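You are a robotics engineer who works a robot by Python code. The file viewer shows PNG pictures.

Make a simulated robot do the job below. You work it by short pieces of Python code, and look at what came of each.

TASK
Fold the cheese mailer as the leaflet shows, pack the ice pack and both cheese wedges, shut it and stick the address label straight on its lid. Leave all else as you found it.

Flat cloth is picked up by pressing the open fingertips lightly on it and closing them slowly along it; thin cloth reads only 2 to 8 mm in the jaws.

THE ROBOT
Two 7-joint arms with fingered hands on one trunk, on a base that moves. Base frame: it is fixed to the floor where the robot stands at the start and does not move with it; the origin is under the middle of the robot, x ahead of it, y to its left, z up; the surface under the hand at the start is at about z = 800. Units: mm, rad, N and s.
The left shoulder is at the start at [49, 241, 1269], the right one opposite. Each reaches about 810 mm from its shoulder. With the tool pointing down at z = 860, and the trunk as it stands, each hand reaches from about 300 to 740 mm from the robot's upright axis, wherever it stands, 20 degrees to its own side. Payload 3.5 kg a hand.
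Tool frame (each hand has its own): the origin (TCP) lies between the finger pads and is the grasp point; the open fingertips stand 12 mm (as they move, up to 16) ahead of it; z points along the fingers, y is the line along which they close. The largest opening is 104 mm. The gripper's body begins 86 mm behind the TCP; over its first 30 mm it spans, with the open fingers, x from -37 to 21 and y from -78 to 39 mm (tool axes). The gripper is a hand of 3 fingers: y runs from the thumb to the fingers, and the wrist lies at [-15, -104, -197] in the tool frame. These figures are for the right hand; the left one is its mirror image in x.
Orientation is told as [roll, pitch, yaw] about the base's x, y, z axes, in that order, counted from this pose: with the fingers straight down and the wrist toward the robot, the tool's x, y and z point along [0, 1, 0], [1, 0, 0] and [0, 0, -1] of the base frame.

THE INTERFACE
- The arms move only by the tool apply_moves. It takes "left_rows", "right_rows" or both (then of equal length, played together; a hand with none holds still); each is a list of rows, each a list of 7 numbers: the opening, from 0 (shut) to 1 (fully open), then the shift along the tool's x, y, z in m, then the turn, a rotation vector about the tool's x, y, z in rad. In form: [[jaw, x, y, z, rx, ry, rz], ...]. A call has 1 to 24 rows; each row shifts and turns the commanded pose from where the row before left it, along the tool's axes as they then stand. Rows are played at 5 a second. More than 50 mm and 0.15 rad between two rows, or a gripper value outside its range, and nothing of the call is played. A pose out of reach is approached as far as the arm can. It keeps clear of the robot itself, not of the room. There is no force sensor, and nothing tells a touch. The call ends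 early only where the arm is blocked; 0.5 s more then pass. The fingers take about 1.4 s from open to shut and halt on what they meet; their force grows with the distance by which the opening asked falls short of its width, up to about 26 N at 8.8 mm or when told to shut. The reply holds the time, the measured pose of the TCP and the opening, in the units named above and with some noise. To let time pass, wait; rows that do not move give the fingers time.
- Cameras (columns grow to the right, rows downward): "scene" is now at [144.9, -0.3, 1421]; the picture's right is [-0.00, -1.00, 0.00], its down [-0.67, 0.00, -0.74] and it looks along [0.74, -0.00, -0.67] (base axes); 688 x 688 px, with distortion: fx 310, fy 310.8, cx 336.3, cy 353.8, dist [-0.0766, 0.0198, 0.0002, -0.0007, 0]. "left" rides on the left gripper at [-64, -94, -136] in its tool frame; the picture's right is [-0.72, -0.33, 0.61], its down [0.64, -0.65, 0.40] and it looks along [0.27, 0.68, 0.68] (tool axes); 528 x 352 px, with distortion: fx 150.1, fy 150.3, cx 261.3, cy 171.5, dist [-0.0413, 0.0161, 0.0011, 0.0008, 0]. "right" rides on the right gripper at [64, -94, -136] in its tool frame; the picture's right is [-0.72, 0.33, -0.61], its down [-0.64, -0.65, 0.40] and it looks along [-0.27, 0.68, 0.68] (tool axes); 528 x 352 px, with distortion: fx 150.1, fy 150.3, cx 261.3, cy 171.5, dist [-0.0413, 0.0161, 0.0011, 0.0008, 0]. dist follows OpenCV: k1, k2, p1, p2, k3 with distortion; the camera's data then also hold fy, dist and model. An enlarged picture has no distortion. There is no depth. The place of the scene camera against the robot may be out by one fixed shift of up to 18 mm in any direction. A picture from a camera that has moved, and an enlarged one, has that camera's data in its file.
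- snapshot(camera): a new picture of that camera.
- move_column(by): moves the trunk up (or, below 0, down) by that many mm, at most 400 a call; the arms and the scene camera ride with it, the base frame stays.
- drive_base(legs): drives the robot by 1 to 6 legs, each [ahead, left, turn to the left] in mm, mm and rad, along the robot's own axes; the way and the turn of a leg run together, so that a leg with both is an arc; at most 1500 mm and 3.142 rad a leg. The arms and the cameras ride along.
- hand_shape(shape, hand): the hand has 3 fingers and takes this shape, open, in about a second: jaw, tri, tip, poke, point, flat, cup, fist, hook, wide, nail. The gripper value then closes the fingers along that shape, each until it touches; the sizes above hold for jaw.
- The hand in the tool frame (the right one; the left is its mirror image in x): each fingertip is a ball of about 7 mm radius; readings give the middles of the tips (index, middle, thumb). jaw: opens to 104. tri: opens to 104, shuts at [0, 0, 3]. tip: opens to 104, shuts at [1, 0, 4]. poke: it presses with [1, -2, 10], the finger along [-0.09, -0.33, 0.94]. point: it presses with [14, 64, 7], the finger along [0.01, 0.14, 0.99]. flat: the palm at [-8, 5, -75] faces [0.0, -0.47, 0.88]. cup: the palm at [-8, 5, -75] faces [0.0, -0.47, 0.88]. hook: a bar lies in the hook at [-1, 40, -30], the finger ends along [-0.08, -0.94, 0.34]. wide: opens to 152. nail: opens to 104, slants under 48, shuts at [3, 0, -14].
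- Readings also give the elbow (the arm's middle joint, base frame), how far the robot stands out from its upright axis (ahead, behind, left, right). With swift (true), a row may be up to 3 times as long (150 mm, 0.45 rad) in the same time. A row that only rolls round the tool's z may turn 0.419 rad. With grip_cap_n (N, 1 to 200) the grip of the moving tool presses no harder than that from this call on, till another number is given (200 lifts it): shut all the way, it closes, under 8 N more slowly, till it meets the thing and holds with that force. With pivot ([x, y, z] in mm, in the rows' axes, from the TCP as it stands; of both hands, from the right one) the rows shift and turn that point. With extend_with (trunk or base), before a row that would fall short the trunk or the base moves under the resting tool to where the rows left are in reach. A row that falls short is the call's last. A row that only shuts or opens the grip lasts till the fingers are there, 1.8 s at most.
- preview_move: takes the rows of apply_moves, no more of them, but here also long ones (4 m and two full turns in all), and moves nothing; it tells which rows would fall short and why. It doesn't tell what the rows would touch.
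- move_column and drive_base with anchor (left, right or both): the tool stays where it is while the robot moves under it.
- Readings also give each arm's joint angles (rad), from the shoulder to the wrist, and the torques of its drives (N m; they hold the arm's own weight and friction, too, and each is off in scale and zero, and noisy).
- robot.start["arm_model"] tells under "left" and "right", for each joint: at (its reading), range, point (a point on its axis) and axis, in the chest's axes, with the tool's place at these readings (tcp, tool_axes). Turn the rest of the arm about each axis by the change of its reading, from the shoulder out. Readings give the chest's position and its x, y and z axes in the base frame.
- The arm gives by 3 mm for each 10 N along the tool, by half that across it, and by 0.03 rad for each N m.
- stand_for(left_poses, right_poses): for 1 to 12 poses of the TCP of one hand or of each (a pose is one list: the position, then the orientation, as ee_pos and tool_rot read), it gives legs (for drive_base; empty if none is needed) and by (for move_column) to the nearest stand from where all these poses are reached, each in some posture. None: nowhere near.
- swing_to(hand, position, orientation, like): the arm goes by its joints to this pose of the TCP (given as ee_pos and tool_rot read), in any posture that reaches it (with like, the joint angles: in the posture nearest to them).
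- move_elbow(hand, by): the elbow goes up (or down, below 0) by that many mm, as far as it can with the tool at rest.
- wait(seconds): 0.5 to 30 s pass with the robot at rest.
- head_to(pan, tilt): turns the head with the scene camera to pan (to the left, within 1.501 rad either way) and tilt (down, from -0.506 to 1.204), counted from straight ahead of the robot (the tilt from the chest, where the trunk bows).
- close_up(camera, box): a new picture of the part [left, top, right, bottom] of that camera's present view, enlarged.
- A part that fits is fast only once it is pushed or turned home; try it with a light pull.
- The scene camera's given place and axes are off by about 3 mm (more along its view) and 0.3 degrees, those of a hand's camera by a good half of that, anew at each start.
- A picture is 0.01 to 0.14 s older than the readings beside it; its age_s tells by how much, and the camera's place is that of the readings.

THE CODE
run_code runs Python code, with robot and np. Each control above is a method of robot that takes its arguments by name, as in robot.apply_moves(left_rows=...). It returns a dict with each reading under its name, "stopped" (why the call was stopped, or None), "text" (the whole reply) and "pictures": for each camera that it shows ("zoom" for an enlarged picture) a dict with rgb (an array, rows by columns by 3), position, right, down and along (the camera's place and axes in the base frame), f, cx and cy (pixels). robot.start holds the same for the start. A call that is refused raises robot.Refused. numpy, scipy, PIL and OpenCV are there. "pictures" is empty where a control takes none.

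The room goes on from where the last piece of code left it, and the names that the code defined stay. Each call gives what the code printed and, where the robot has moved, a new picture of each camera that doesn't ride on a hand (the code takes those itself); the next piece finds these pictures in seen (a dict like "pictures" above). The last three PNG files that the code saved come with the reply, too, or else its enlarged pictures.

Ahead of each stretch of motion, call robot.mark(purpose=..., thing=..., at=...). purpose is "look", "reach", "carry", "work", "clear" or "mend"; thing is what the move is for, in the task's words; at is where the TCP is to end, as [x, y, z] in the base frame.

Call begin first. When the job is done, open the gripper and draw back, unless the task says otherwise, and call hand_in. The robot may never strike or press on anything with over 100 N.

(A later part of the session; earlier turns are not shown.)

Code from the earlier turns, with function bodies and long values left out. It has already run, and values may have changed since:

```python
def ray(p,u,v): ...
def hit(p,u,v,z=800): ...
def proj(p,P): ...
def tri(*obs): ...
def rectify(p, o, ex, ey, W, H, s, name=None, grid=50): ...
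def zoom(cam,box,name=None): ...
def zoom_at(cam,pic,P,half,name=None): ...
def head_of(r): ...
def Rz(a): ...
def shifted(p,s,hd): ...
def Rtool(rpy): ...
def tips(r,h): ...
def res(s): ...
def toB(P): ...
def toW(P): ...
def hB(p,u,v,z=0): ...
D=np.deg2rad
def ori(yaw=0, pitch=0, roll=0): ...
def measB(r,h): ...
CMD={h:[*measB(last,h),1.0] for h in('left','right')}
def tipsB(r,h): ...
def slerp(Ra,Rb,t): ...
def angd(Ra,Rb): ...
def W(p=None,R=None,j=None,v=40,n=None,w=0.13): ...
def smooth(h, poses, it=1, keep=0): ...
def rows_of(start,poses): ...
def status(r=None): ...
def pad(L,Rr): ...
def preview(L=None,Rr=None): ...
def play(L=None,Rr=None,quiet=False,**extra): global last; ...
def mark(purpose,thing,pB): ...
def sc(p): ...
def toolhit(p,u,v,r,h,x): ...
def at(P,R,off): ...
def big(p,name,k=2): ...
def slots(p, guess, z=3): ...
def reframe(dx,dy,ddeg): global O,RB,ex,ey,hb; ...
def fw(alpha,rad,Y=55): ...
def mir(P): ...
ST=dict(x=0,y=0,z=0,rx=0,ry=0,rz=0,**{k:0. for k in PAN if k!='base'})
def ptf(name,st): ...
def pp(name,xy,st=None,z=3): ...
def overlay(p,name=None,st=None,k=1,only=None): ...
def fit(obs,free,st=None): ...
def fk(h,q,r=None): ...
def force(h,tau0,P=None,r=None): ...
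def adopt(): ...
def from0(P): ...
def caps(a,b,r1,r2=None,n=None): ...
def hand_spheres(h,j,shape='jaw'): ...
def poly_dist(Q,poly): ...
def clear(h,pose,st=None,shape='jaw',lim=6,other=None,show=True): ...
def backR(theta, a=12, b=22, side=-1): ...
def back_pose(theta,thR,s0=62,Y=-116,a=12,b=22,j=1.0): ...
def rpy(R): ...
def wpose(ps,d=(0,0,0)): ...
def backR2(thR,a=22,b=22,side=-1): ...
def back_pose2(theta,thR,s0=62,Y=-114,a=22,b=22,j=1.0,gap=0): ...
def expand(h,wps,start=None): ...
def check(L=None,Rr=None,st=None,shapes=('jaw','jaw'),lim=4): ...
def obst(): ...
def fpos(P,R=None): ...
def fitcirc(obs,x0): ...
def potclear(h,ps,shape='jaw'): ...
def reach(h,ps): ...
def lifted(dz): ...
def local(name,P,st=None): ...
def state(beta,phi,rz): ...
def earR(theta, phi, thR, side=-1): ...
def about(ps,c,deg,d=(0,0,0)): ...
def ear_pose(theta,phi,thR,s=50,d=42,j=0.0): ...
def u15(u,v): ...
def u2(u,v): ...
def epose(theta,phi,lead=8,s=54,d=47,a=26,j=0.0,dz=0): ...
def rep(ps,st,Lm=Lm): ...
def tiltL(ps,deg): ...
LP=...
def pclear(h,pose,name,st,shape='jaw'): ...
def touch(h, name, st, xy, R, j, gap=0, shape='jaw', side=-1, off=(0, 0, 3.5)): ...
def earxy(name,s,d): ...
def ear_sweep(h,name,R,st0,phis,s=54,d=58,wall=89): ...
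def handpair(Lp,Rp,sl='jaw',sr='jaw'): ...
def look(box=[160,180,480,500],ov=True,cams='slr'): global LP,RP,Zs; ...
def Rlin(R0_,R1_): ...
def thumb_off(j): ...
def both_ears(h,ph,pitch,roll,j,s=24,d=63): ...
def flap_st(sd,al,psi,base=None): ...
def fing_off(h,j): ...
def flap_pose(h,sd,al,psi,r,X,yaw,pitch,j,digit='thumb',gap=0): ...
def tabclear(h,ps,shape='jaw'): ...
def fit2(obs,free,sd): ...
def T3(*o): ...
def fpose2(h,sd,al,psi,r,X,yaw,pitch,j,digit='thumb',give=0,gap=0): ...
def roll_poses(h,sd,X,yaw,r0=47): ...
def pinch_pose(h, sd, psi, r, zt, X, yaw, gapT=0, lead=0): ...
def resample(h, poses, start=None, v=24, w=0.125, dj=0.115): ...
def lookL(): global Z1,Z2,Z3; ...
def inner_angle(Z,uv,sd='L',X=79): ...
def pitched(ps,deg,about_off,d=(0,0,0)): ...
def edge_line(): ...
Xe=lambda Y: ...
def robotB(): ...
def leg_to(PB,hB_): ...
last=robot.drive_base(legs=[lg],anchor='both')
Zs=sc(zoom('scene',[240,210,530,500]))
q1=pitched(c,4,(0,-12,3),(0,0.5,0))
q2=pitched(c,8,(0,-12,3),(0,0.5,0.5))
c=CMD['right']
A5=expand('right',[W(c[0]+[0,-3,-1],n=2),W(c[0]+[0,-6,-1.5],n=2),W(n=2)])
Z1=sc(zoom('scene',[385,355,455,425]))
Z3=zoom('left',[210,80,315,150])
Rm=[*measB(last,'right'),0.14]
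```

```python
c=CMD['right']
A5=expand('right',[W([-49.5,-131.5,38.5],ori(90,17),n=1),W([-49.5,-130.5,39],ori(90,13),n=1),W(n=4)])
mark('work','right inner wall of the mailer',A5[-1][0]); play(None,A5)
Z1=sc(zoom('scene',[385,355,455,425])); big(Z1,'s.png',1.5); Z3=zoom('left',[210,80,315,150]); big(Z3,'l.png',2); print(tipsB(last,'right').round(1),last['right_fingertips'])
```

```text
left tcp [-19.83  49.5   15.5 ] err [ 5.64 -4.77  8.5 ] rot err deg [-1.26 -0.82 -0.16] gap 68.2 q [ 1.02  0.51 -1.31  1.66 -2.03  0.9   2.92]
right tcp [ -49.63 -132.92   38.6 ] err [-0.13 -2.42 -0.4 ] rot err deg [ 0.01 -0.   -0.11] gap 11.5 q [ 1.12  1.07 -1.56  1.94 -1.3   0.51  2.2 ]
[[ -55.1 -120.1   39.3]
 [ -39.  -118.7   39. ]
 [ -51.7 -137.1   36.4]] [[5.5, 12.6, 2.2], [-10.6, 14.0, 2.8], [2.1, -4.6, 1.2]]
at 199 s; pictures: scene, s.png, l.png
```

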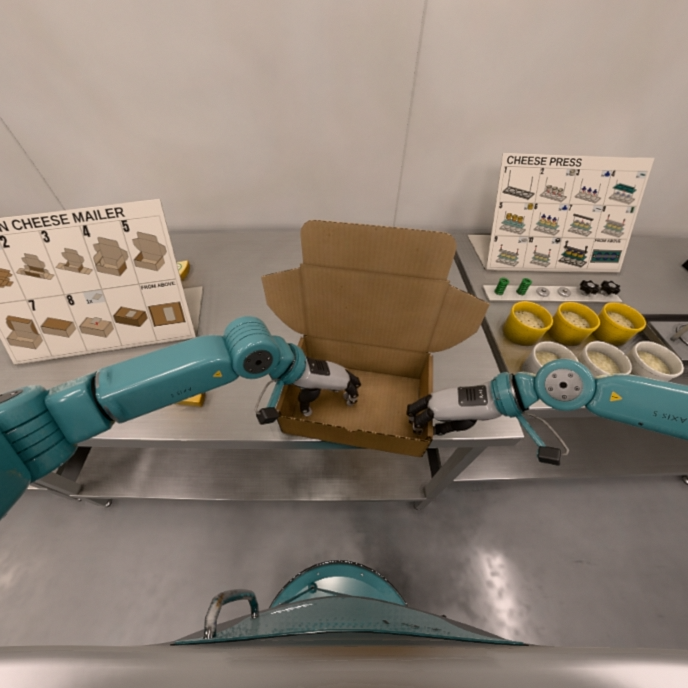

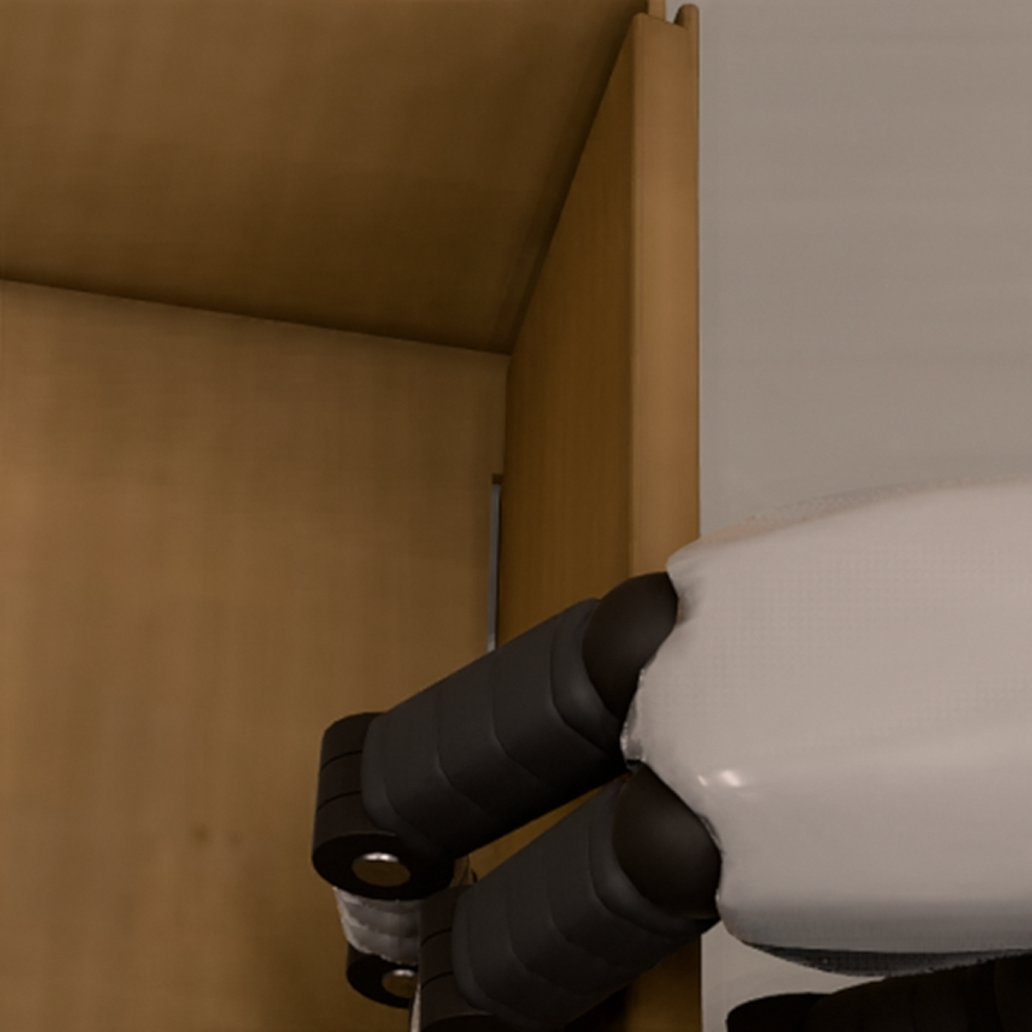

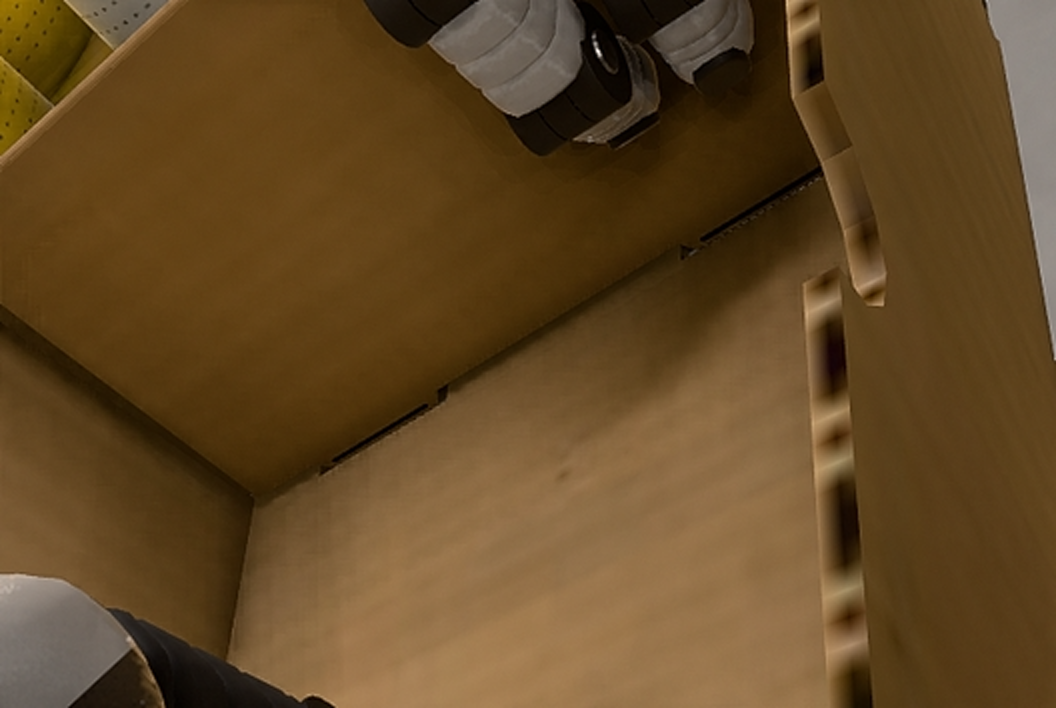

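```python
c=CMD['right']
q1=pitched(c,-6,(0,-10,3),(0,0.5,-4)); q2=pitched(c,-11,(0,-10,3),(0,0.5,-9))
A5=expand('right',[W(*q1,n=2),W(*q2,n=2),W(n=1)])
mark('work','right inner wall of the mailer',A5[-1][0]); play(None,A5)
Z3=zoom('left',[210,80,315,150]); big(Z3,'l0.png',2)
A5=expand('right',[W(q2[0]+[0,1.5,5],n=1),W(n=1)]); play(None,A5)
Z1=sc(zoom('scene',[385,355,455,425])); big(Z1,'s.png',1.5); Z3=zoom('left',[210,80,315,150]); big(Z3,'l.png',2); print(tipsB(last,'right').round(1),last['right_fingertips'])
```

```text
left tcp [-20.92  50.81  14.2 ] err [ 4.56 -3.45  7.2 ] rot err deg [-1.18 -0.84 -0.1 ] gap 68.5 q [ 1.02  0.51 -1.31  1.66 -2.03  0.9   2.92]
right tcp [ -50.01 -131.12   35.9 ] err [-0.51 -1.94  7.73] rot err deg [ 0.58 -0.23 -0.07] gap 11.8 q [ 1.25  0.99 -1.66  1.97 -1.63  0.62  2.59]
left tcp [-20.62  50.76  14.2 ] err [ 4.85 -3.51  7.2 ] rot err deg [-1.18 -0.84 -0.1 ] gap 68.2 q [ 1.02  0.51 -1.31  1.66 -2.03  0.9   2.92]
right tcp [ -48.27 -129.91   37.6 ] err [ 1.23 -2.23  4.43] rot err deg [ 0.23 -0.06 -0.  ] gap 11.4 q [ 1.26  0.99 -1.66  1.97 -1.64  0.63  2.61]
[[ -53.9 -118.1   34.2]
 [ -36.9 -118.1   36.4]
 [ -48.5 -136.1   36. ]] [[5.6, 11.7, 3.9], [-11.4, 11.8, 1.7], [0.2, -6.2, 1.4]]
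at 201 s; pictures: scene, l0.png, s.png, l.png
```

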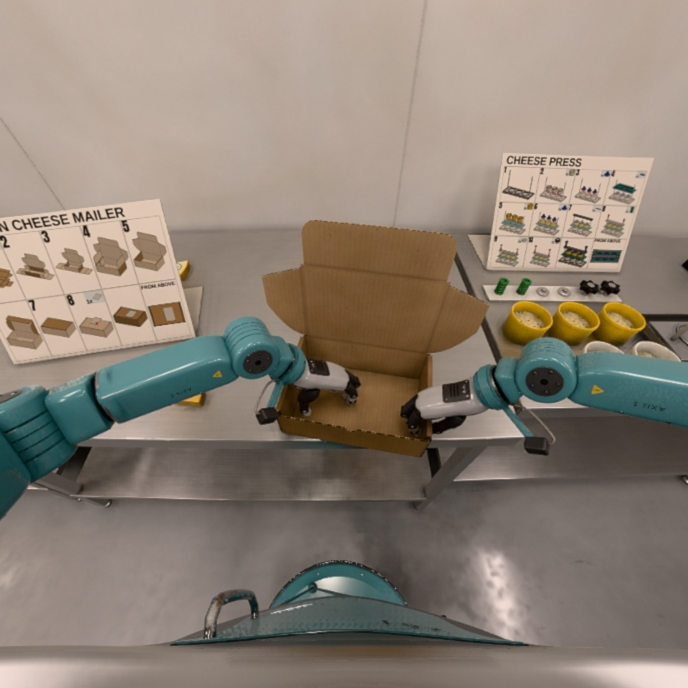

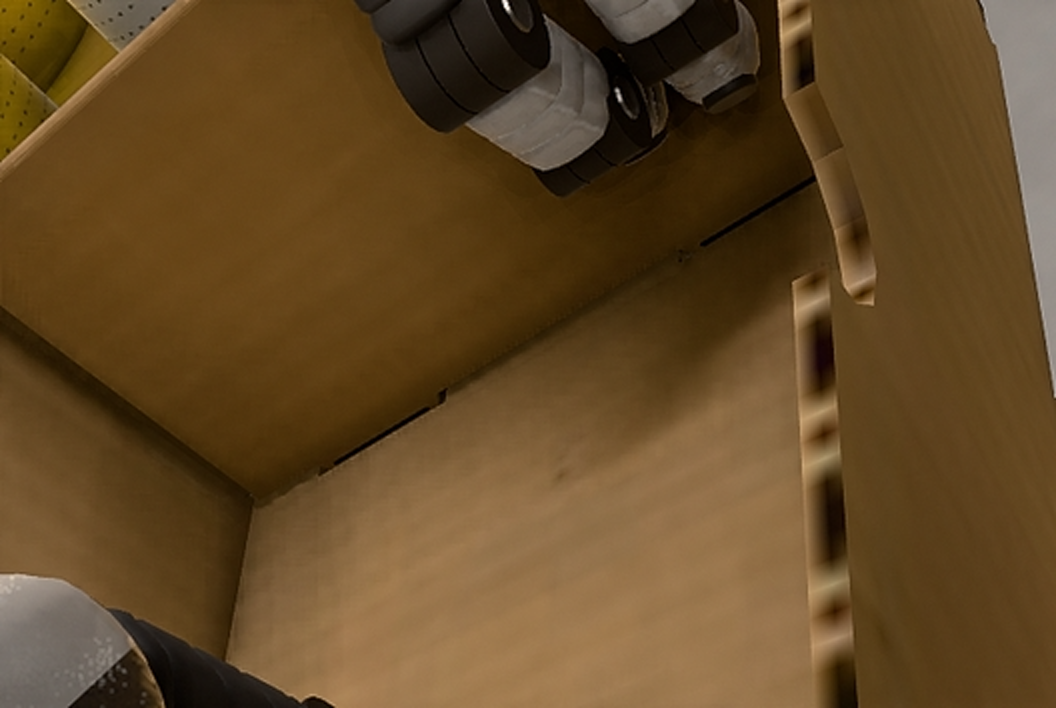

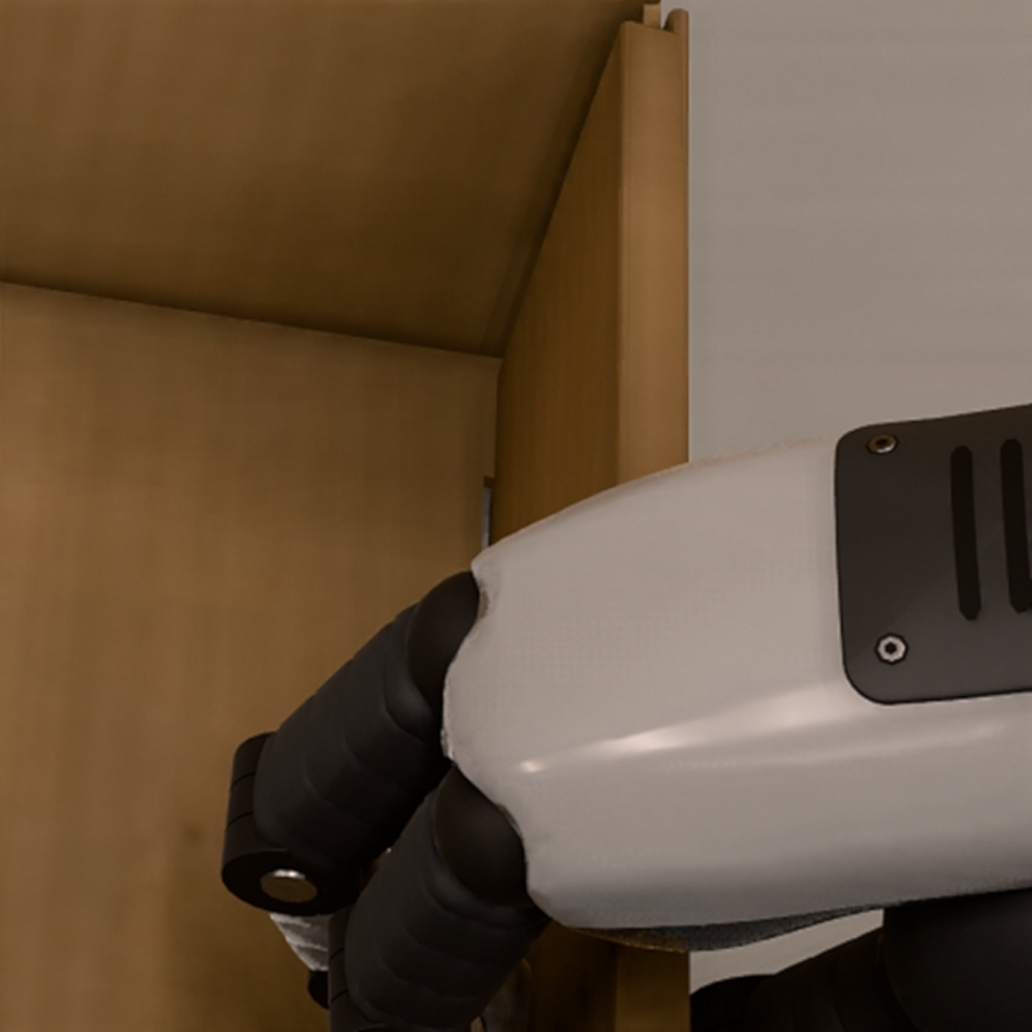

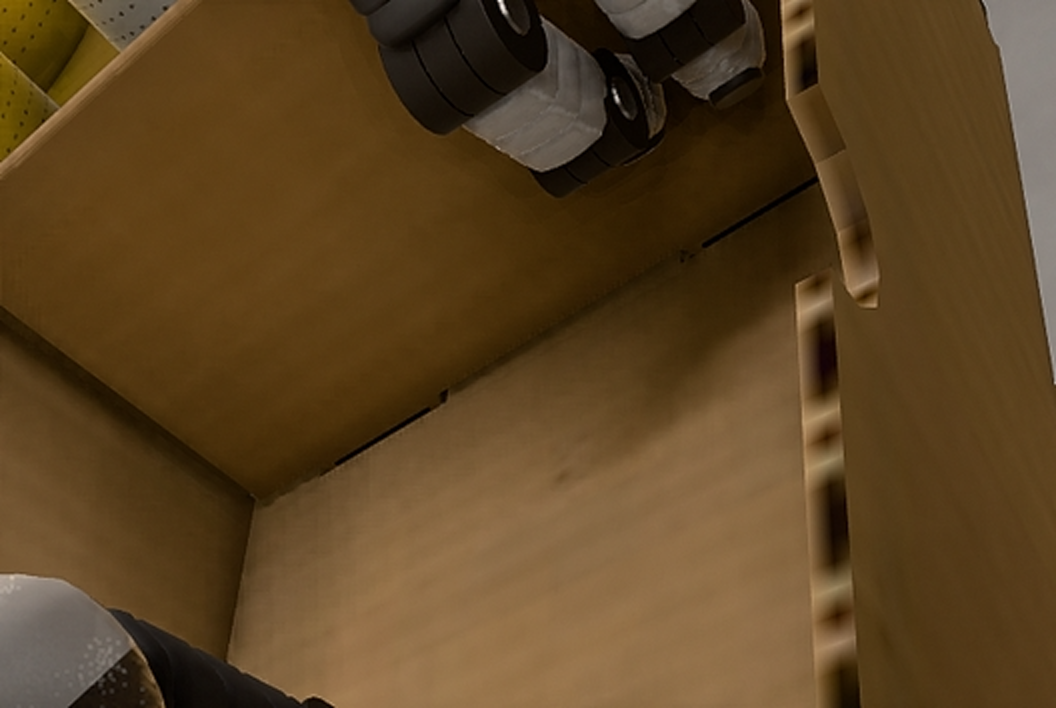

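```python
ST.update(x=2.5,y=-2.5,topR=82,inR=98,feR=90,beR=90)
piv=np.array([-84,128,0.]); dd=35*np.array([np.cos(D(10)),np.sin(D(10)),0])
cR=[CMD['right'][0]+[0,-1,4.5],CMD['right'][1],0.0]; c0=CMD['left']
ts=[0,0.08,0.25,0.48,0.7,0.88,1.0,1.0,1.0]
Rr=[about(cR,piv,11*t,dd*t) for t in ts]; Rr=[[CMD['right'][0]+[0,-0.5,2],CMD['right'][1],0.0]]+Rr
newL=[np.array([-22,-38,7.])+[ST['x'],ST['y'],0],ori(-50,-1.5),0.66]
L=[[c0[0]+[0,0,12],c0[1],0.66]]
for i,t in enumerate(ts[:7]):
    f=min(1,i/5); L.append(about([c0[0]*(1-f)+newL[0]*f+[0,0,22],slerp(c0[1],newL[1],f),0.66],piv,10*t,dd*t))
fin=about(newL,piv,10,dd); L+=[[fin[0]+[0,0,10],fin[1],0.66],fin]
print(min(handpair(a,b)[0] for a,b in zip(L,Rr)))
t=preview(L,Rr)
if 'every row is in reach' in t:
    mark('carry','mailer',Rr[-1][0]); play(L,Rr)
    c=about([np.array([ST['x'],ST['y'],0.]),np.eye(3),0],piv,10,dd)[0]; ST.update(x=c[0],y=c[1],rz=10)
    look([210,180,500,470],cams='sl')
```

```text
14.7
10 rows: every row is in reach
left fingertips at the last pose, as now bent (base frame): [[799.0, -873.0, 801.0], [807.0, -858.0, 801.0], [730.0, -827.0, 804.0]]
right fingertips at the last pose, as now bent (base frame): [[761.0, -932.0, 835.0], [777.0, -925.0, 836.0], [772.0, -947.0, 836.0]]
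left tcp [ 48.43 -24.15  13.7 ] err [ 5.18 -3.49  6.7 ] rot err deg [-1.24 -0.85 -0.06] gap 66.2 q [ 0.7  -0.03 -0.73  1.38 -2.69  1.19  3.  ]
right tcp [  34.33 -114.89   37.3 ] err [ 1.02 -3.59 -0.37] rot err deg [ 0.15  0.15 -0.11] gap 11.3 q [ 1.28  0.76 -1.54  1.5  -1.24  0.89  2.05]
at 203 s; pictures: scene, s.png, l.png
```

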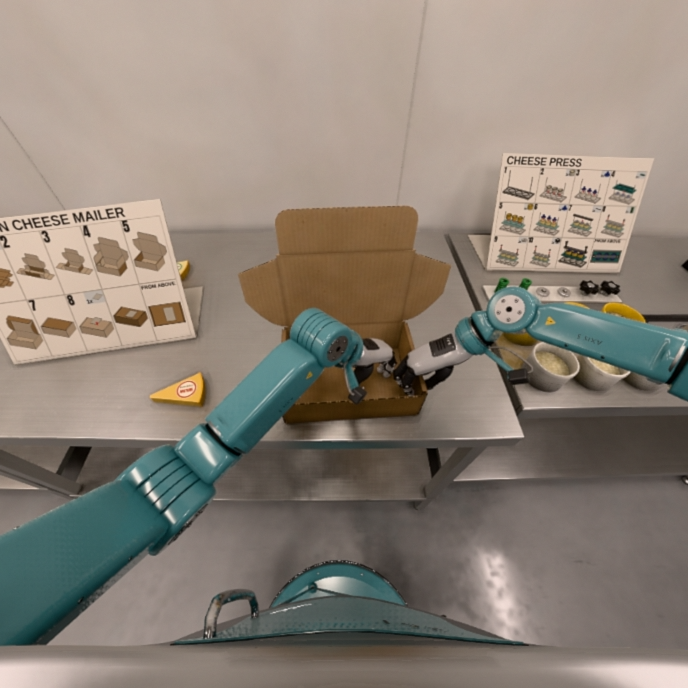

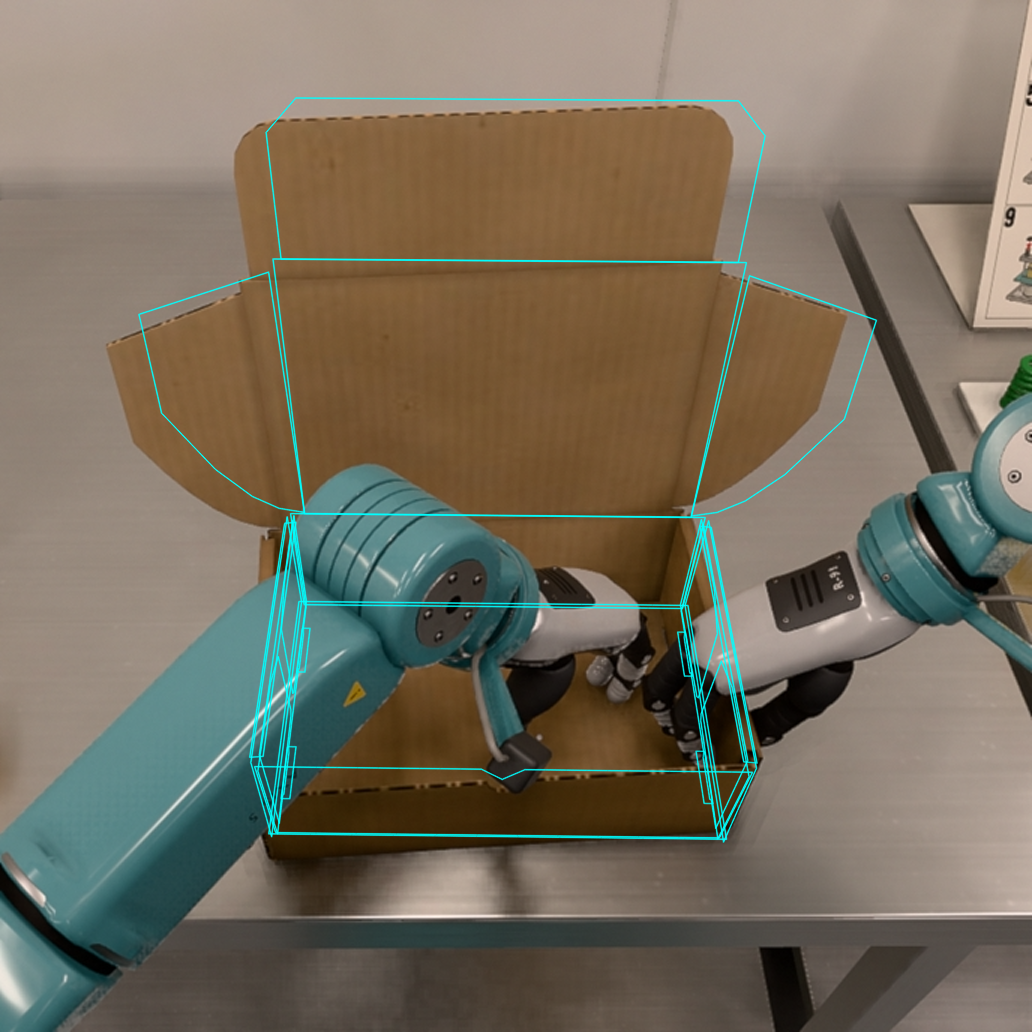

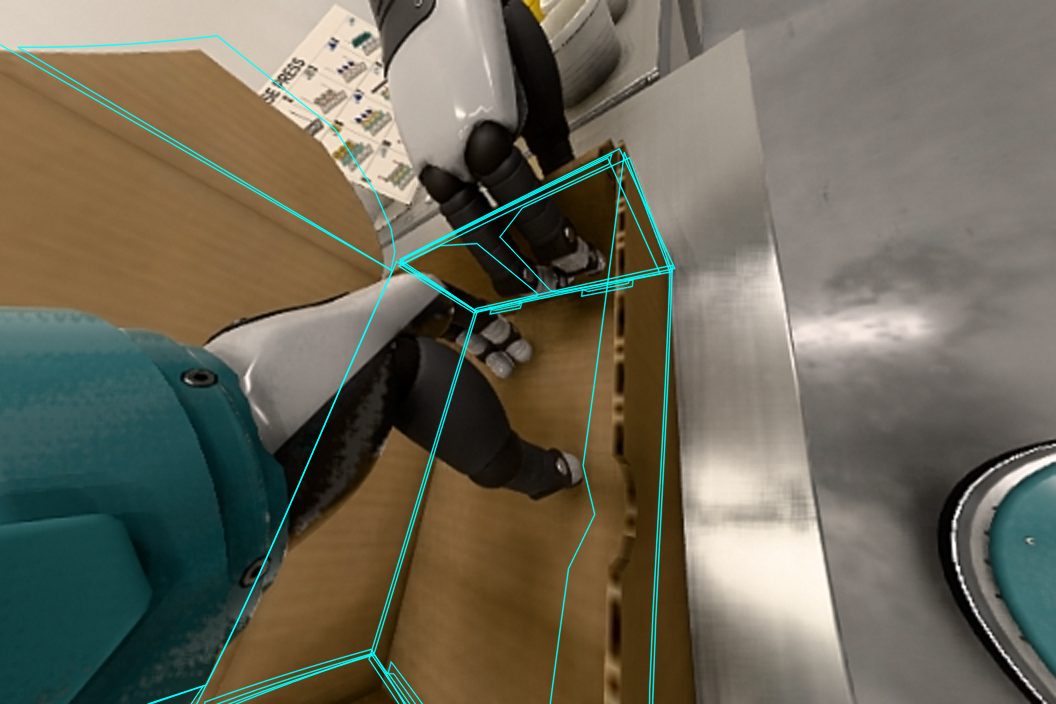

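```python
obs=[(Zs,u15(240,282),'lid',(331,117)),(Zs,u15(722,262),'lid',(331,-117)),(Zs,u15(106,347),'wingL',(300,190)),(Zs,u15(846,317),'wingR',(300,-190)),
(Zs,u15(270,858),'base',(-86.5,130,0)),(Zs,u15(722,841),'base',(-86.5,-130,0)),(Zs,u15(760,758),'sideR',(-86,-210,0)),(Zs,u15(262,537),'sideL',(86,210,0)),(Zs,u15(685,510),'back',(167,-125.5,1.5)),
(LP,u2(611,141),'sideR',(-86,-210,0)),(LP,u2(199,51),'wingR',(300,-190)),(LP,u2(627,512),'front',(-154,0))]
fit(obs,['x','y','rz','back','lid','front'])
adopt(); obst(); print(robotB(), CMD['left'][0],CMD['right'][0])
def wingxy(sd,x,d): return (167+x,(117+d)*(1 if sd=='L' else -1))
def wing_sweep(h,sd,Rw,lams=None):
    out=[]; lam0=ST['back']+ST['lid']-90
    for ph,lam in [(0,lam0),(12,lam0+3),(26,1),(42,5),(60,6),(80,4),(98,1),(114,-2),(130,-4)]:
        st=dict(ST,back=min(90,ST['back']+max(0,lam-lam0)/2)); st['lid']=lam+90-st['back']; st['wing'+sd]=ph
        out.append((touch(h,'wing'+sd,st,wingxy(sd,50,46),Rw(ph),0.0),st))
    return out
Lm=[*measB(last,'left'),0.66]
WR=wing_sweep('right','R',Rlin(ori(0,-4,62),ori(0,6,60)))
for ps,st in WR: print(st['wingR'],ps[0].round(),reach('right',ps),potclear('right',ps),clear('right',ps,st,'jaw',8,Lm,False),{k:v for k,v in clear('left',Lm,st,'jaw',20,None,False).items() if 'wing' in k or 'lid' in k})
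overlay(Zs,'s.png',k=1.5)
```

```text
{'x': 51.8, 'y': 24.8, 'rz': 14.3, 'back': 86.9, 'lid': -0.4, 'front': 84.5} res [1.   1.43 1.83 1.82 3.19 3.93 1.52 1.69 1.16 2.14 1.03 1.12]
leaftop [289. 365. 267.]; leafbot [155. 343.   0.]; wedge1 [ -9. 293.  30.]; potY [ 106. -421.   30.]; potW [ -15. -421.   30.]; tcorner [-145. -324.    0.]; tedge [-112.  308.    0.]; tright [ 589. -370.    0.]; press [ 500. -443.  268.]; 
(array([-515.99,   44.27]), np.float64(-0.06551013980773046)) [-19.53 -41.9    7.  ] [ -51.52 -127.28   37.67]
0 [ 113. -166.  134.] 550 110.4 {'thumb-wingR': 0.0, 'ttip-wingR': 4.0, 'hands': 120.5} {}
12 [  94. -168.  135.] 528 110.2 {'thumb-wingR': 0.7, 'ttip-wingR': 0.0, 'hands': 111.5} {}
26 [  79. -168.  135.] 509 110.4 {'thumb-wingR': 2.2, 'ttip-wingR': 0.0, 'hands': 103.7} {}
42 [  60. -164.  133.] 485 111.5 {'thumb-wingR': 3.3, 'ttip-wingR': 0.0, 'hands': 91.7} {}
60 [  46. -154.  131.] 463 116.8 {'thumb-wingR': 4.1, 'ttip-wingR': 0.0, 'itip-wingR': 5.4, 'hands': 76.8} {}
80 [  38. -138.  132.] 443 128.7 {'index-wingR': 5.8, 'thumb-wingR': 4.6, 'ttip-wingR': 0.0, 'itip-wingR': 0.5, 'hands': 60.9} {}
98 [  38. -125.  134.] 439 136.4 {'index-wingR': 4.7, 'ttip-wingR': 4.3, 'itip-wingR': 0.0, 'hands': 53.0} {}
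114 [  42. -114.  137.] 440 143.1 {'index-wingR': 3.8, 'mtip-wingR': 7.2, 'itip-wingR': 0.0, 'hands': 46.9} {}
130 [  48. -102.  138.] 442 149.2 {'index-wingR': 2.7, 'mtip-wingR': 5.5, 'itip-wingR': 0.0, 'hands': 42.6} {}
at 203 s; pictures: s.png
```

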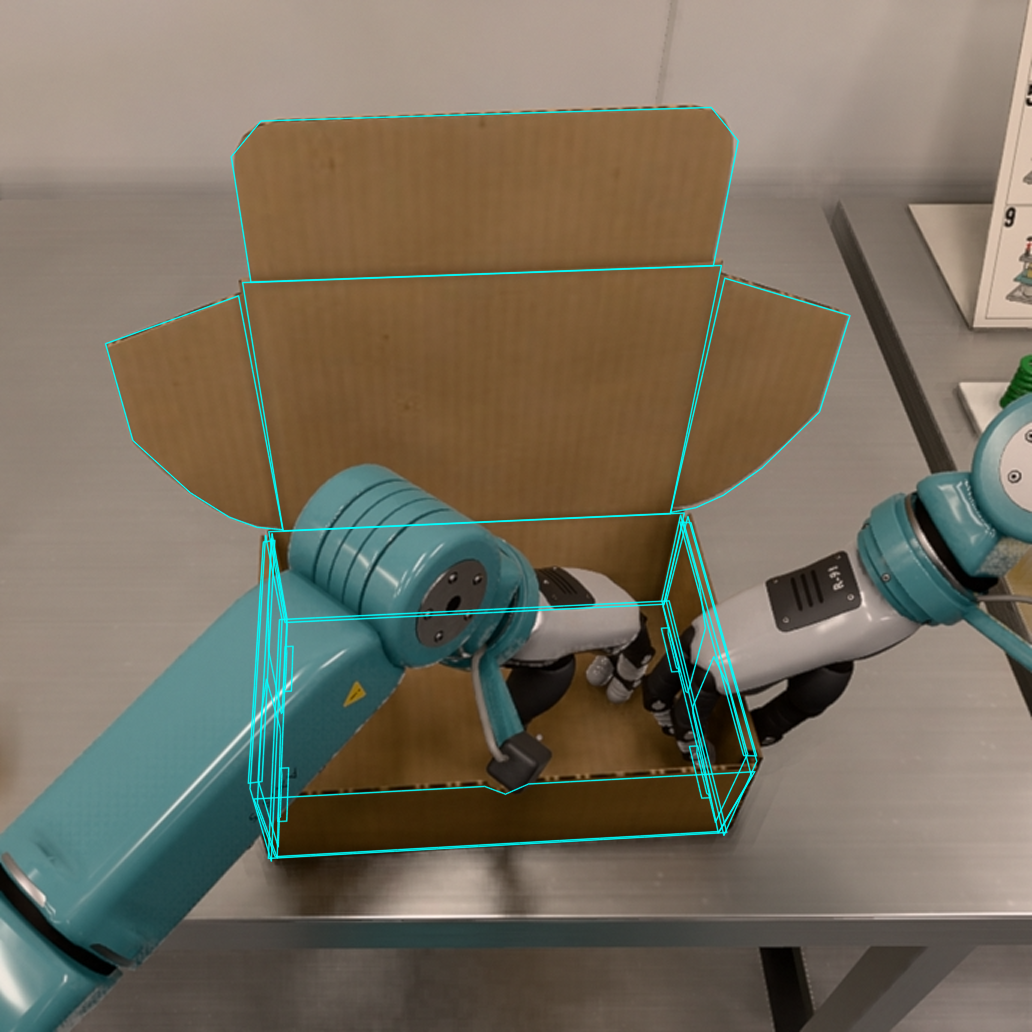

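```python
ST.update(front=86.5)
c1=CMD['right']; Rw0=WR[0][0][1]
A0=expand('right',[W(c1[0]+[0,-1.5,0],j=0.12,n=1),W(j=0.26,n=1)])
A1=resample('right',[[c1[0]+[2,-2,38],c1[1],0.26],[np.array([-42,-133,108.]),slerp(c1[1],Rw0,0.1),0.22],[np.array([-5,-180,125.]),slerp(c1[1],Rw0,0.42),0.0],[np.array([50,-215,128.]),slerp(c1[1],Rw0,0.75),0.0],[np.array([100,-218,128.]),slerp(c1[1],Rw0,0.95),0.0],[np.array([123,-200,131.]),Rw0,0.0]],A0[-1],v=36,w=0.135)
A1+=expand('right',[W(WR[0][0][0]+[7,0,0],n=1)],A1[-1])
check(None,A1[1:],ST,lim=4); print([reach('right',p) for p in A1])
A2=expand('right',[W(*p[0],n=1) for p in WR[:5]],A1[-1])
t=preview(None,A0+A1+A2)
mark('clear','right side wall of the mailer',A0[-1][0]); play(None,A0,grip_cap_n=20)
Z1=sc(zoom('scene',[365,305,455,395])); big(Z1,'s.png',1.5); Z3=zoom('left',[190,90,340,190]); big(Z3,'l.png',2)
```

```text
15 rows {'l:mtip-base': (-7.0, 0), 'l:itip-base': (-7.0, 0), 'l:mtip-table': (-5.1, 0), 'l:ttip-base': (-4.7, 0), 'l:itip-table': (-4.6, 0), 'l:index-base': (-2.1, 0), 'l:middle-base': (-2.1, 0), 'l:ttip-table': (-1.7, 0), 'l:thumb-base': (0.8, 0), 'l:index-table': (0.9, 0), 'l:middle-table': (0.9, 0), 'l:thumb-table': (3.8, 0), 'l:hands': (28.3, 0)}
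[453, 455, 462, 474, 484, 494, 503, 514, 524, 533, 541, 549, 557, 564, 571, 556]
23 rows: every row is in reach
right fingertips at the last pose, as now bent (base frame): [[879.0, -915.0, 935.0], [885.0, -923.0, 921.0], [864.0, -926.0, 931.0]]
left tcp [-15.13 -44.36  15.  ] err [ 4.4  -2.46  8.  ] rot err deg [-1.36 -0.97 -0.12] gap 67.7 q [ 0.69 -0.03 -0.73  1.38 -2.69  1.19  3.  ]
right tcp [ -50.77 -131.53   37.2 ] err [ 0.75 -2.74 -0.47] rot err deg [ 0.18 -0.01 -0.06] gap 28.5 q [ 1.28  0.76 -1.54  1.5  -1.24  0.89  2.04]
at 206 s; pictures: scene, s.png, l.png
```

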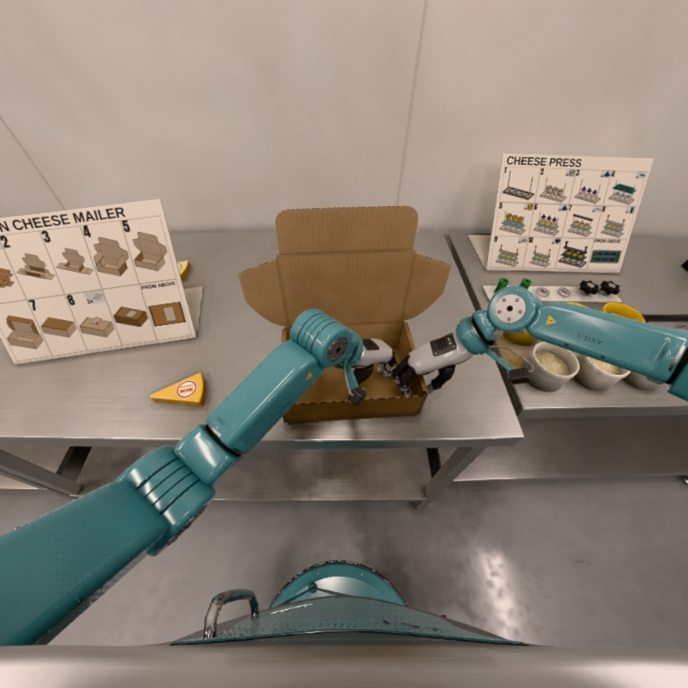

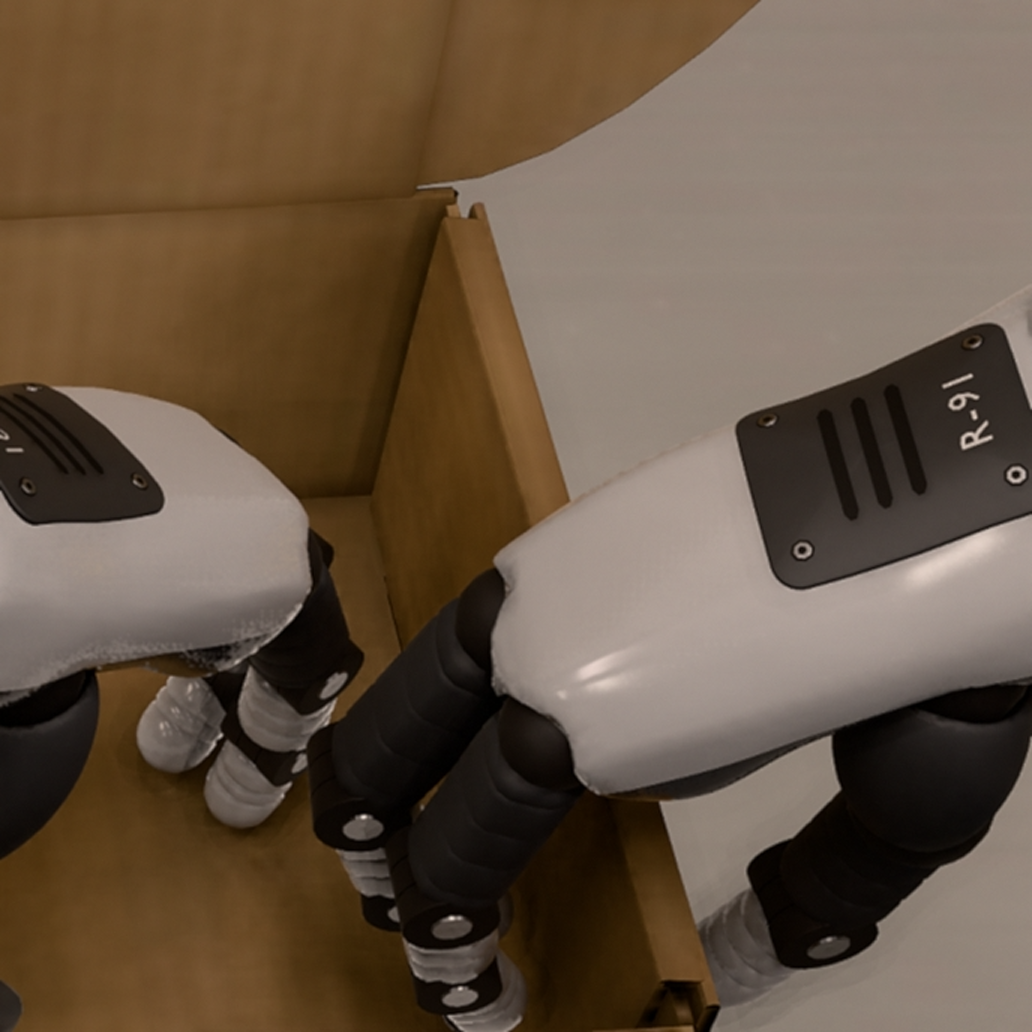

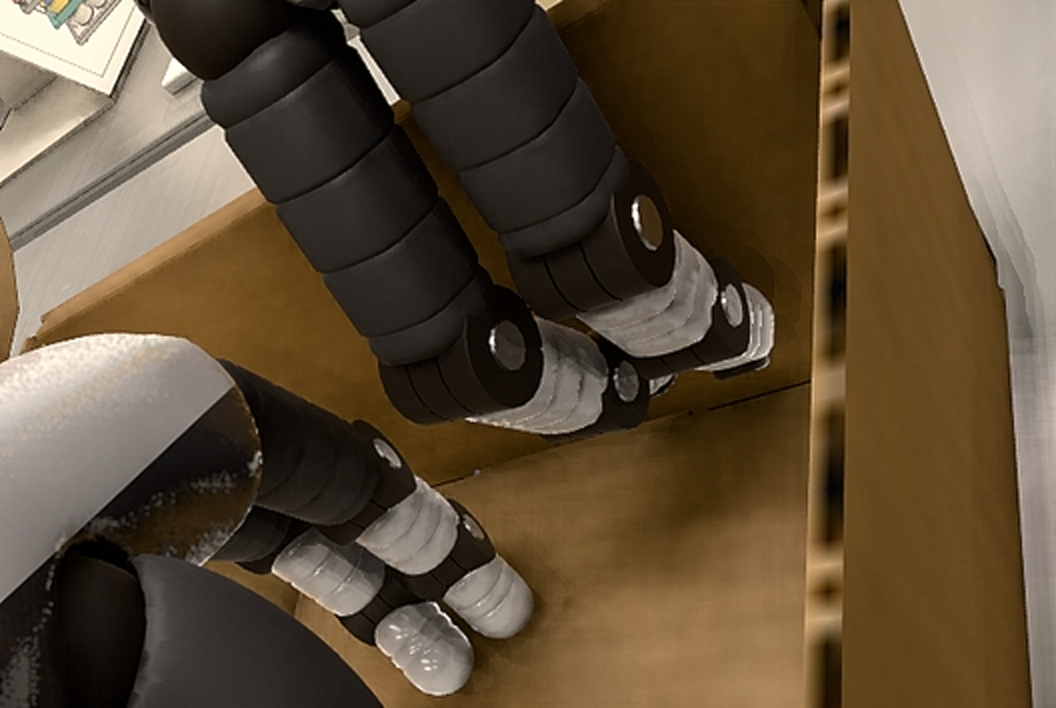

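```python
status()
print(ST)
for nm,A in (('A1',A1),('A2',A2)):
    print(nm,len(A))
    for p in A: print('  ',np.round(p[0],1),np.round(p[1][:,2],2),round(p[2],2))
print(len(WR))
for p in WR: print('  ',np.round(p[0],1),np.round(p[1][:,2],2),round(p[2],2))
import inspect
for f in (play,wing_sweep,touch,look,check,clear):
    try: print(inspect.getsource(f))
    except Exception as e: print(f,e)
```

```text
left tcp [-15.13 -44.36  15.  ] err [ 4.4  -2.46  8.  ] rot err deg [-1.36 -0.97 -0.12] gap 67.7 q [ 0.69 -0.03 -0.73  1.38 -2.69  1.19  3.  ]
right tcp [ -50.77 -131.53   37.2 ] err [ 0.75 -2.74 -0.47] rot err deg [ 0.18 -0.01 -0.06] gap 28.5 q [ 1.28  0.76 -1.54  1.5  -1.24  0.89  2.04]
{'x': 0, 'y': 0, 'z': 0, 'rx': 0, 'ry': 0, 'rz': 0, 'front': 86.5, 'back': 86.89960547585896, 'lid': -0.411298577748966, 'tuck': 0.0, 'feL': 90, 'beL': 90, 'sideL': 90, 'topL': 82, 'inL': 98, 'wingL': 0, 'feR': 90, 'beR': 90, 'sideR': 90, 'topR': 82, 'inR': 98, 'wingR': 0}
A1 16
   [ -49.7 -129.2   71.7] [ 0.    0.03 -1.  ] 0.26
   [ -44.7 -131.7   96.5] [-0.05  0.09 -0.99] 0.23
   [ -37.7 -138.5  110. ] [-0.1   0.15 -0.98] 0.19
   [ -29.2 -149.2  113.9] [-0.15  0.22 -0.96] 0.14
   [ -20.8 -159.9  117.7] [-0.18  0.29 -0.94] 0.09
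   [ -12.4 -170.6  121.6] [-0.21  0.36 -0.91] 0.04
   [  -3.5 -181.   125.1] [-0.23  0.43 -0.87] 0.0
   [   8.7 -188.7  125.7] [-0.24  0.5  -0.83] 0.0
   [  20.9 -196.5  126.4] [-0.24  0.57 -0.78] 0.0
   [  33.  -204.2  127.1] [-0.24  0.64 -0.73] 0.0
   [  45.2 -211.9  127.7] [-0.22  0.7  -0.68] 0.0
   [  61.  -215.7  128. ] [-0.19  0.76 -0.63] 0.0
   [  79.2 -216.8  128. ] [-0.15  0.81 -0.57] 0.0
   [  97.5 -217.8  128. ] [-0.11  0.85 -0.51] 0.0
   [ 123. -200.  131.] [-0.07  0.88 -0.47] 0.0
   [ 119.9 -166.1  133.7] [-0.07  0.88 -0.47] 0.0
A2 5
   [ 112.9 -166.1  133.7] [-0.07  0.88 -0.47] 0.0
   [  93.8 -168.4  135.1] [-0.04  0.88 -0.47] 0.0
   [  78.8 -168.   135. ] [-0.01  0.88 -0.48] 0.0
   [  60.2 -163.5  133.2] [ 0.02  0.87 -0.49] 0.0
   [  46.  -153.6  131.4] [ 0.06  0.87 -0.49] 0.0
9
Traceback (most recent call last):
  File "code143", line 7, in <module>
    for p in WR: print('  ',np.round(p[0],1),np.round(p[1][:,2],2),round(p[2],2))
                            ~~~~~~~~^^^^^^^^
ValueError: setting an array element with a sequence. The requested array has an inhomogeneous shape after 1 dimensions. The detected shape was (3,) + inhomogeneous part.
at 206 s; pictures: none, as the robot has not moved
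```

```python
print(WR[0])
look([210,180,500,470])
```

```text
([array([ 112.9 , -166.08,  133.69]), array([[ 0.  ,  1.  , -0.07],
       [ 0.47,  0.06,  0.88],
       [ 0.88, -0.03, -0.47]]), 0.0], {'x': 0, 'y': 0, 'z': 0, 'rx': 0, 'ry': 0, 'rz': 0, 'front': 84.47110685020225, 'back': 86.89960547585896, 'lid': -0.4112985777489655, 'tuck': 0.0, 'feL': 90, 'beL': 90, 'sideL': 90, 'topL': 82, 'inL': 98, 'wingL': 0, 'feR': 90, 'beR': 90, 'sideR': 90, 'topR': 82, 'inR': 98, 'wingR': 0})
at 206 s; pictures: s.png, l.png, r.png
```

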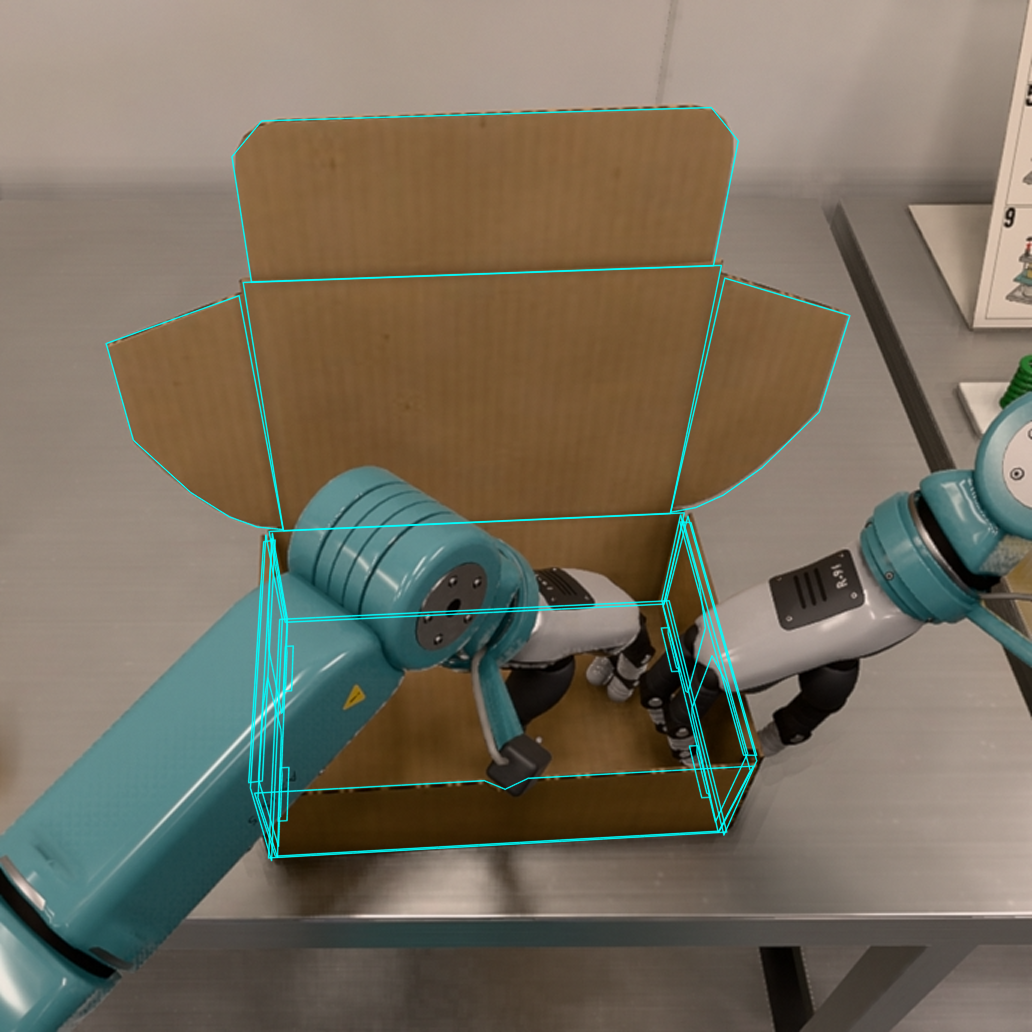

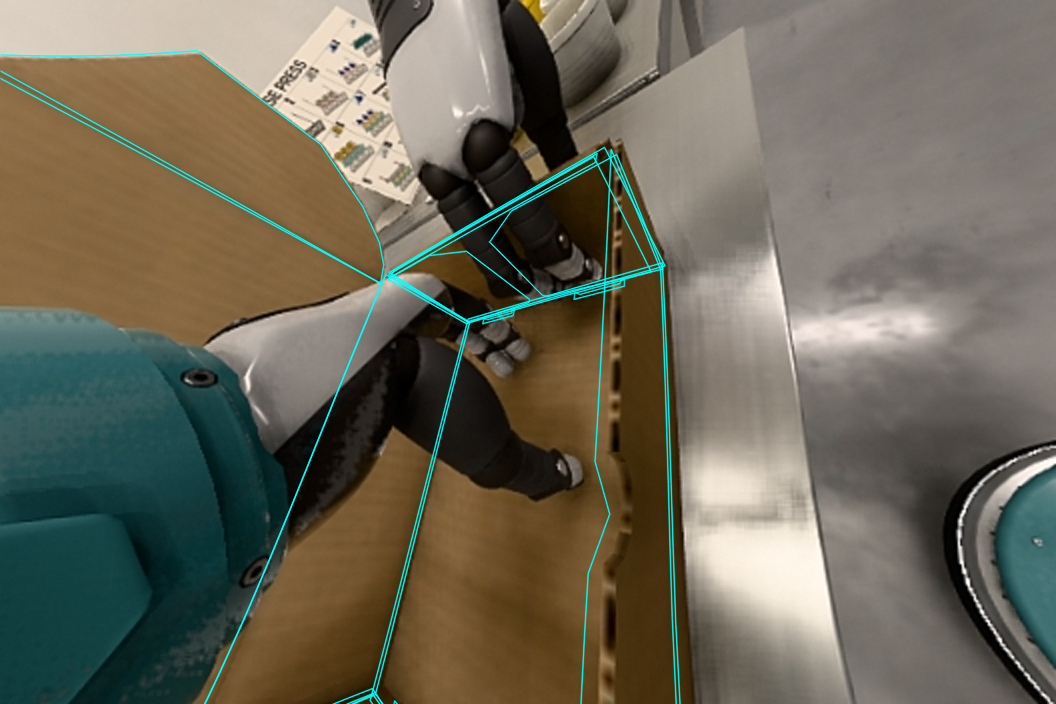

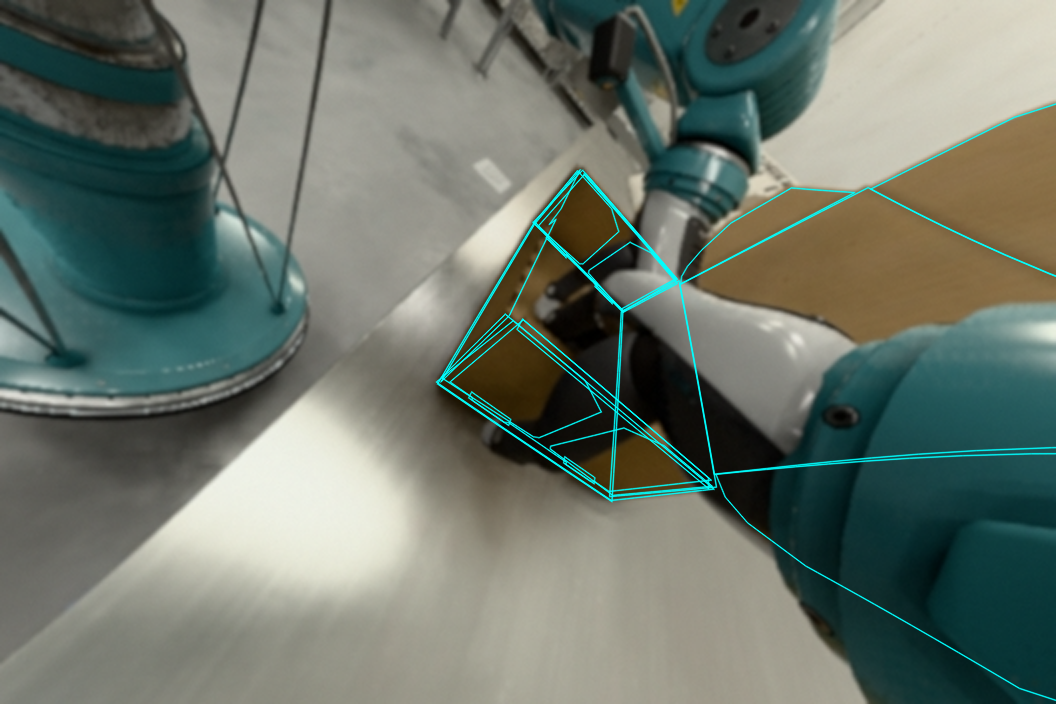

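```python
mark('reach','right lid wing of the mailer',A1[-1][0]); play(None,A1,quiet=True)
mark('work','right lid wing of the mailer',A2[-1][0]); play(None,A2)
ST.update(WR[4][1])
look([210,180,500,470])
```

```text
left tcp [-14.77 -45.73  13.7 ] err [ 4.76 -3.84  6.7 ] rot err deg [-1.1  -0.94 -0.01] gap 66.3 q [ 0.7  -0.04 -0.73  1.37 -2.7   1.18  3.  ]
right tcp [  46.17 -154.93  131.4 ] err [ 0.19 -1.36 -0.02] rot err deg [-0.15  0.16 -0.1 ] gap 0.0 q [ 1.22  0.95 -1.54  1.5  -0.39  0.24  2.82]
at 211 s; pictures: scene, s.png, l.png, r.png
```

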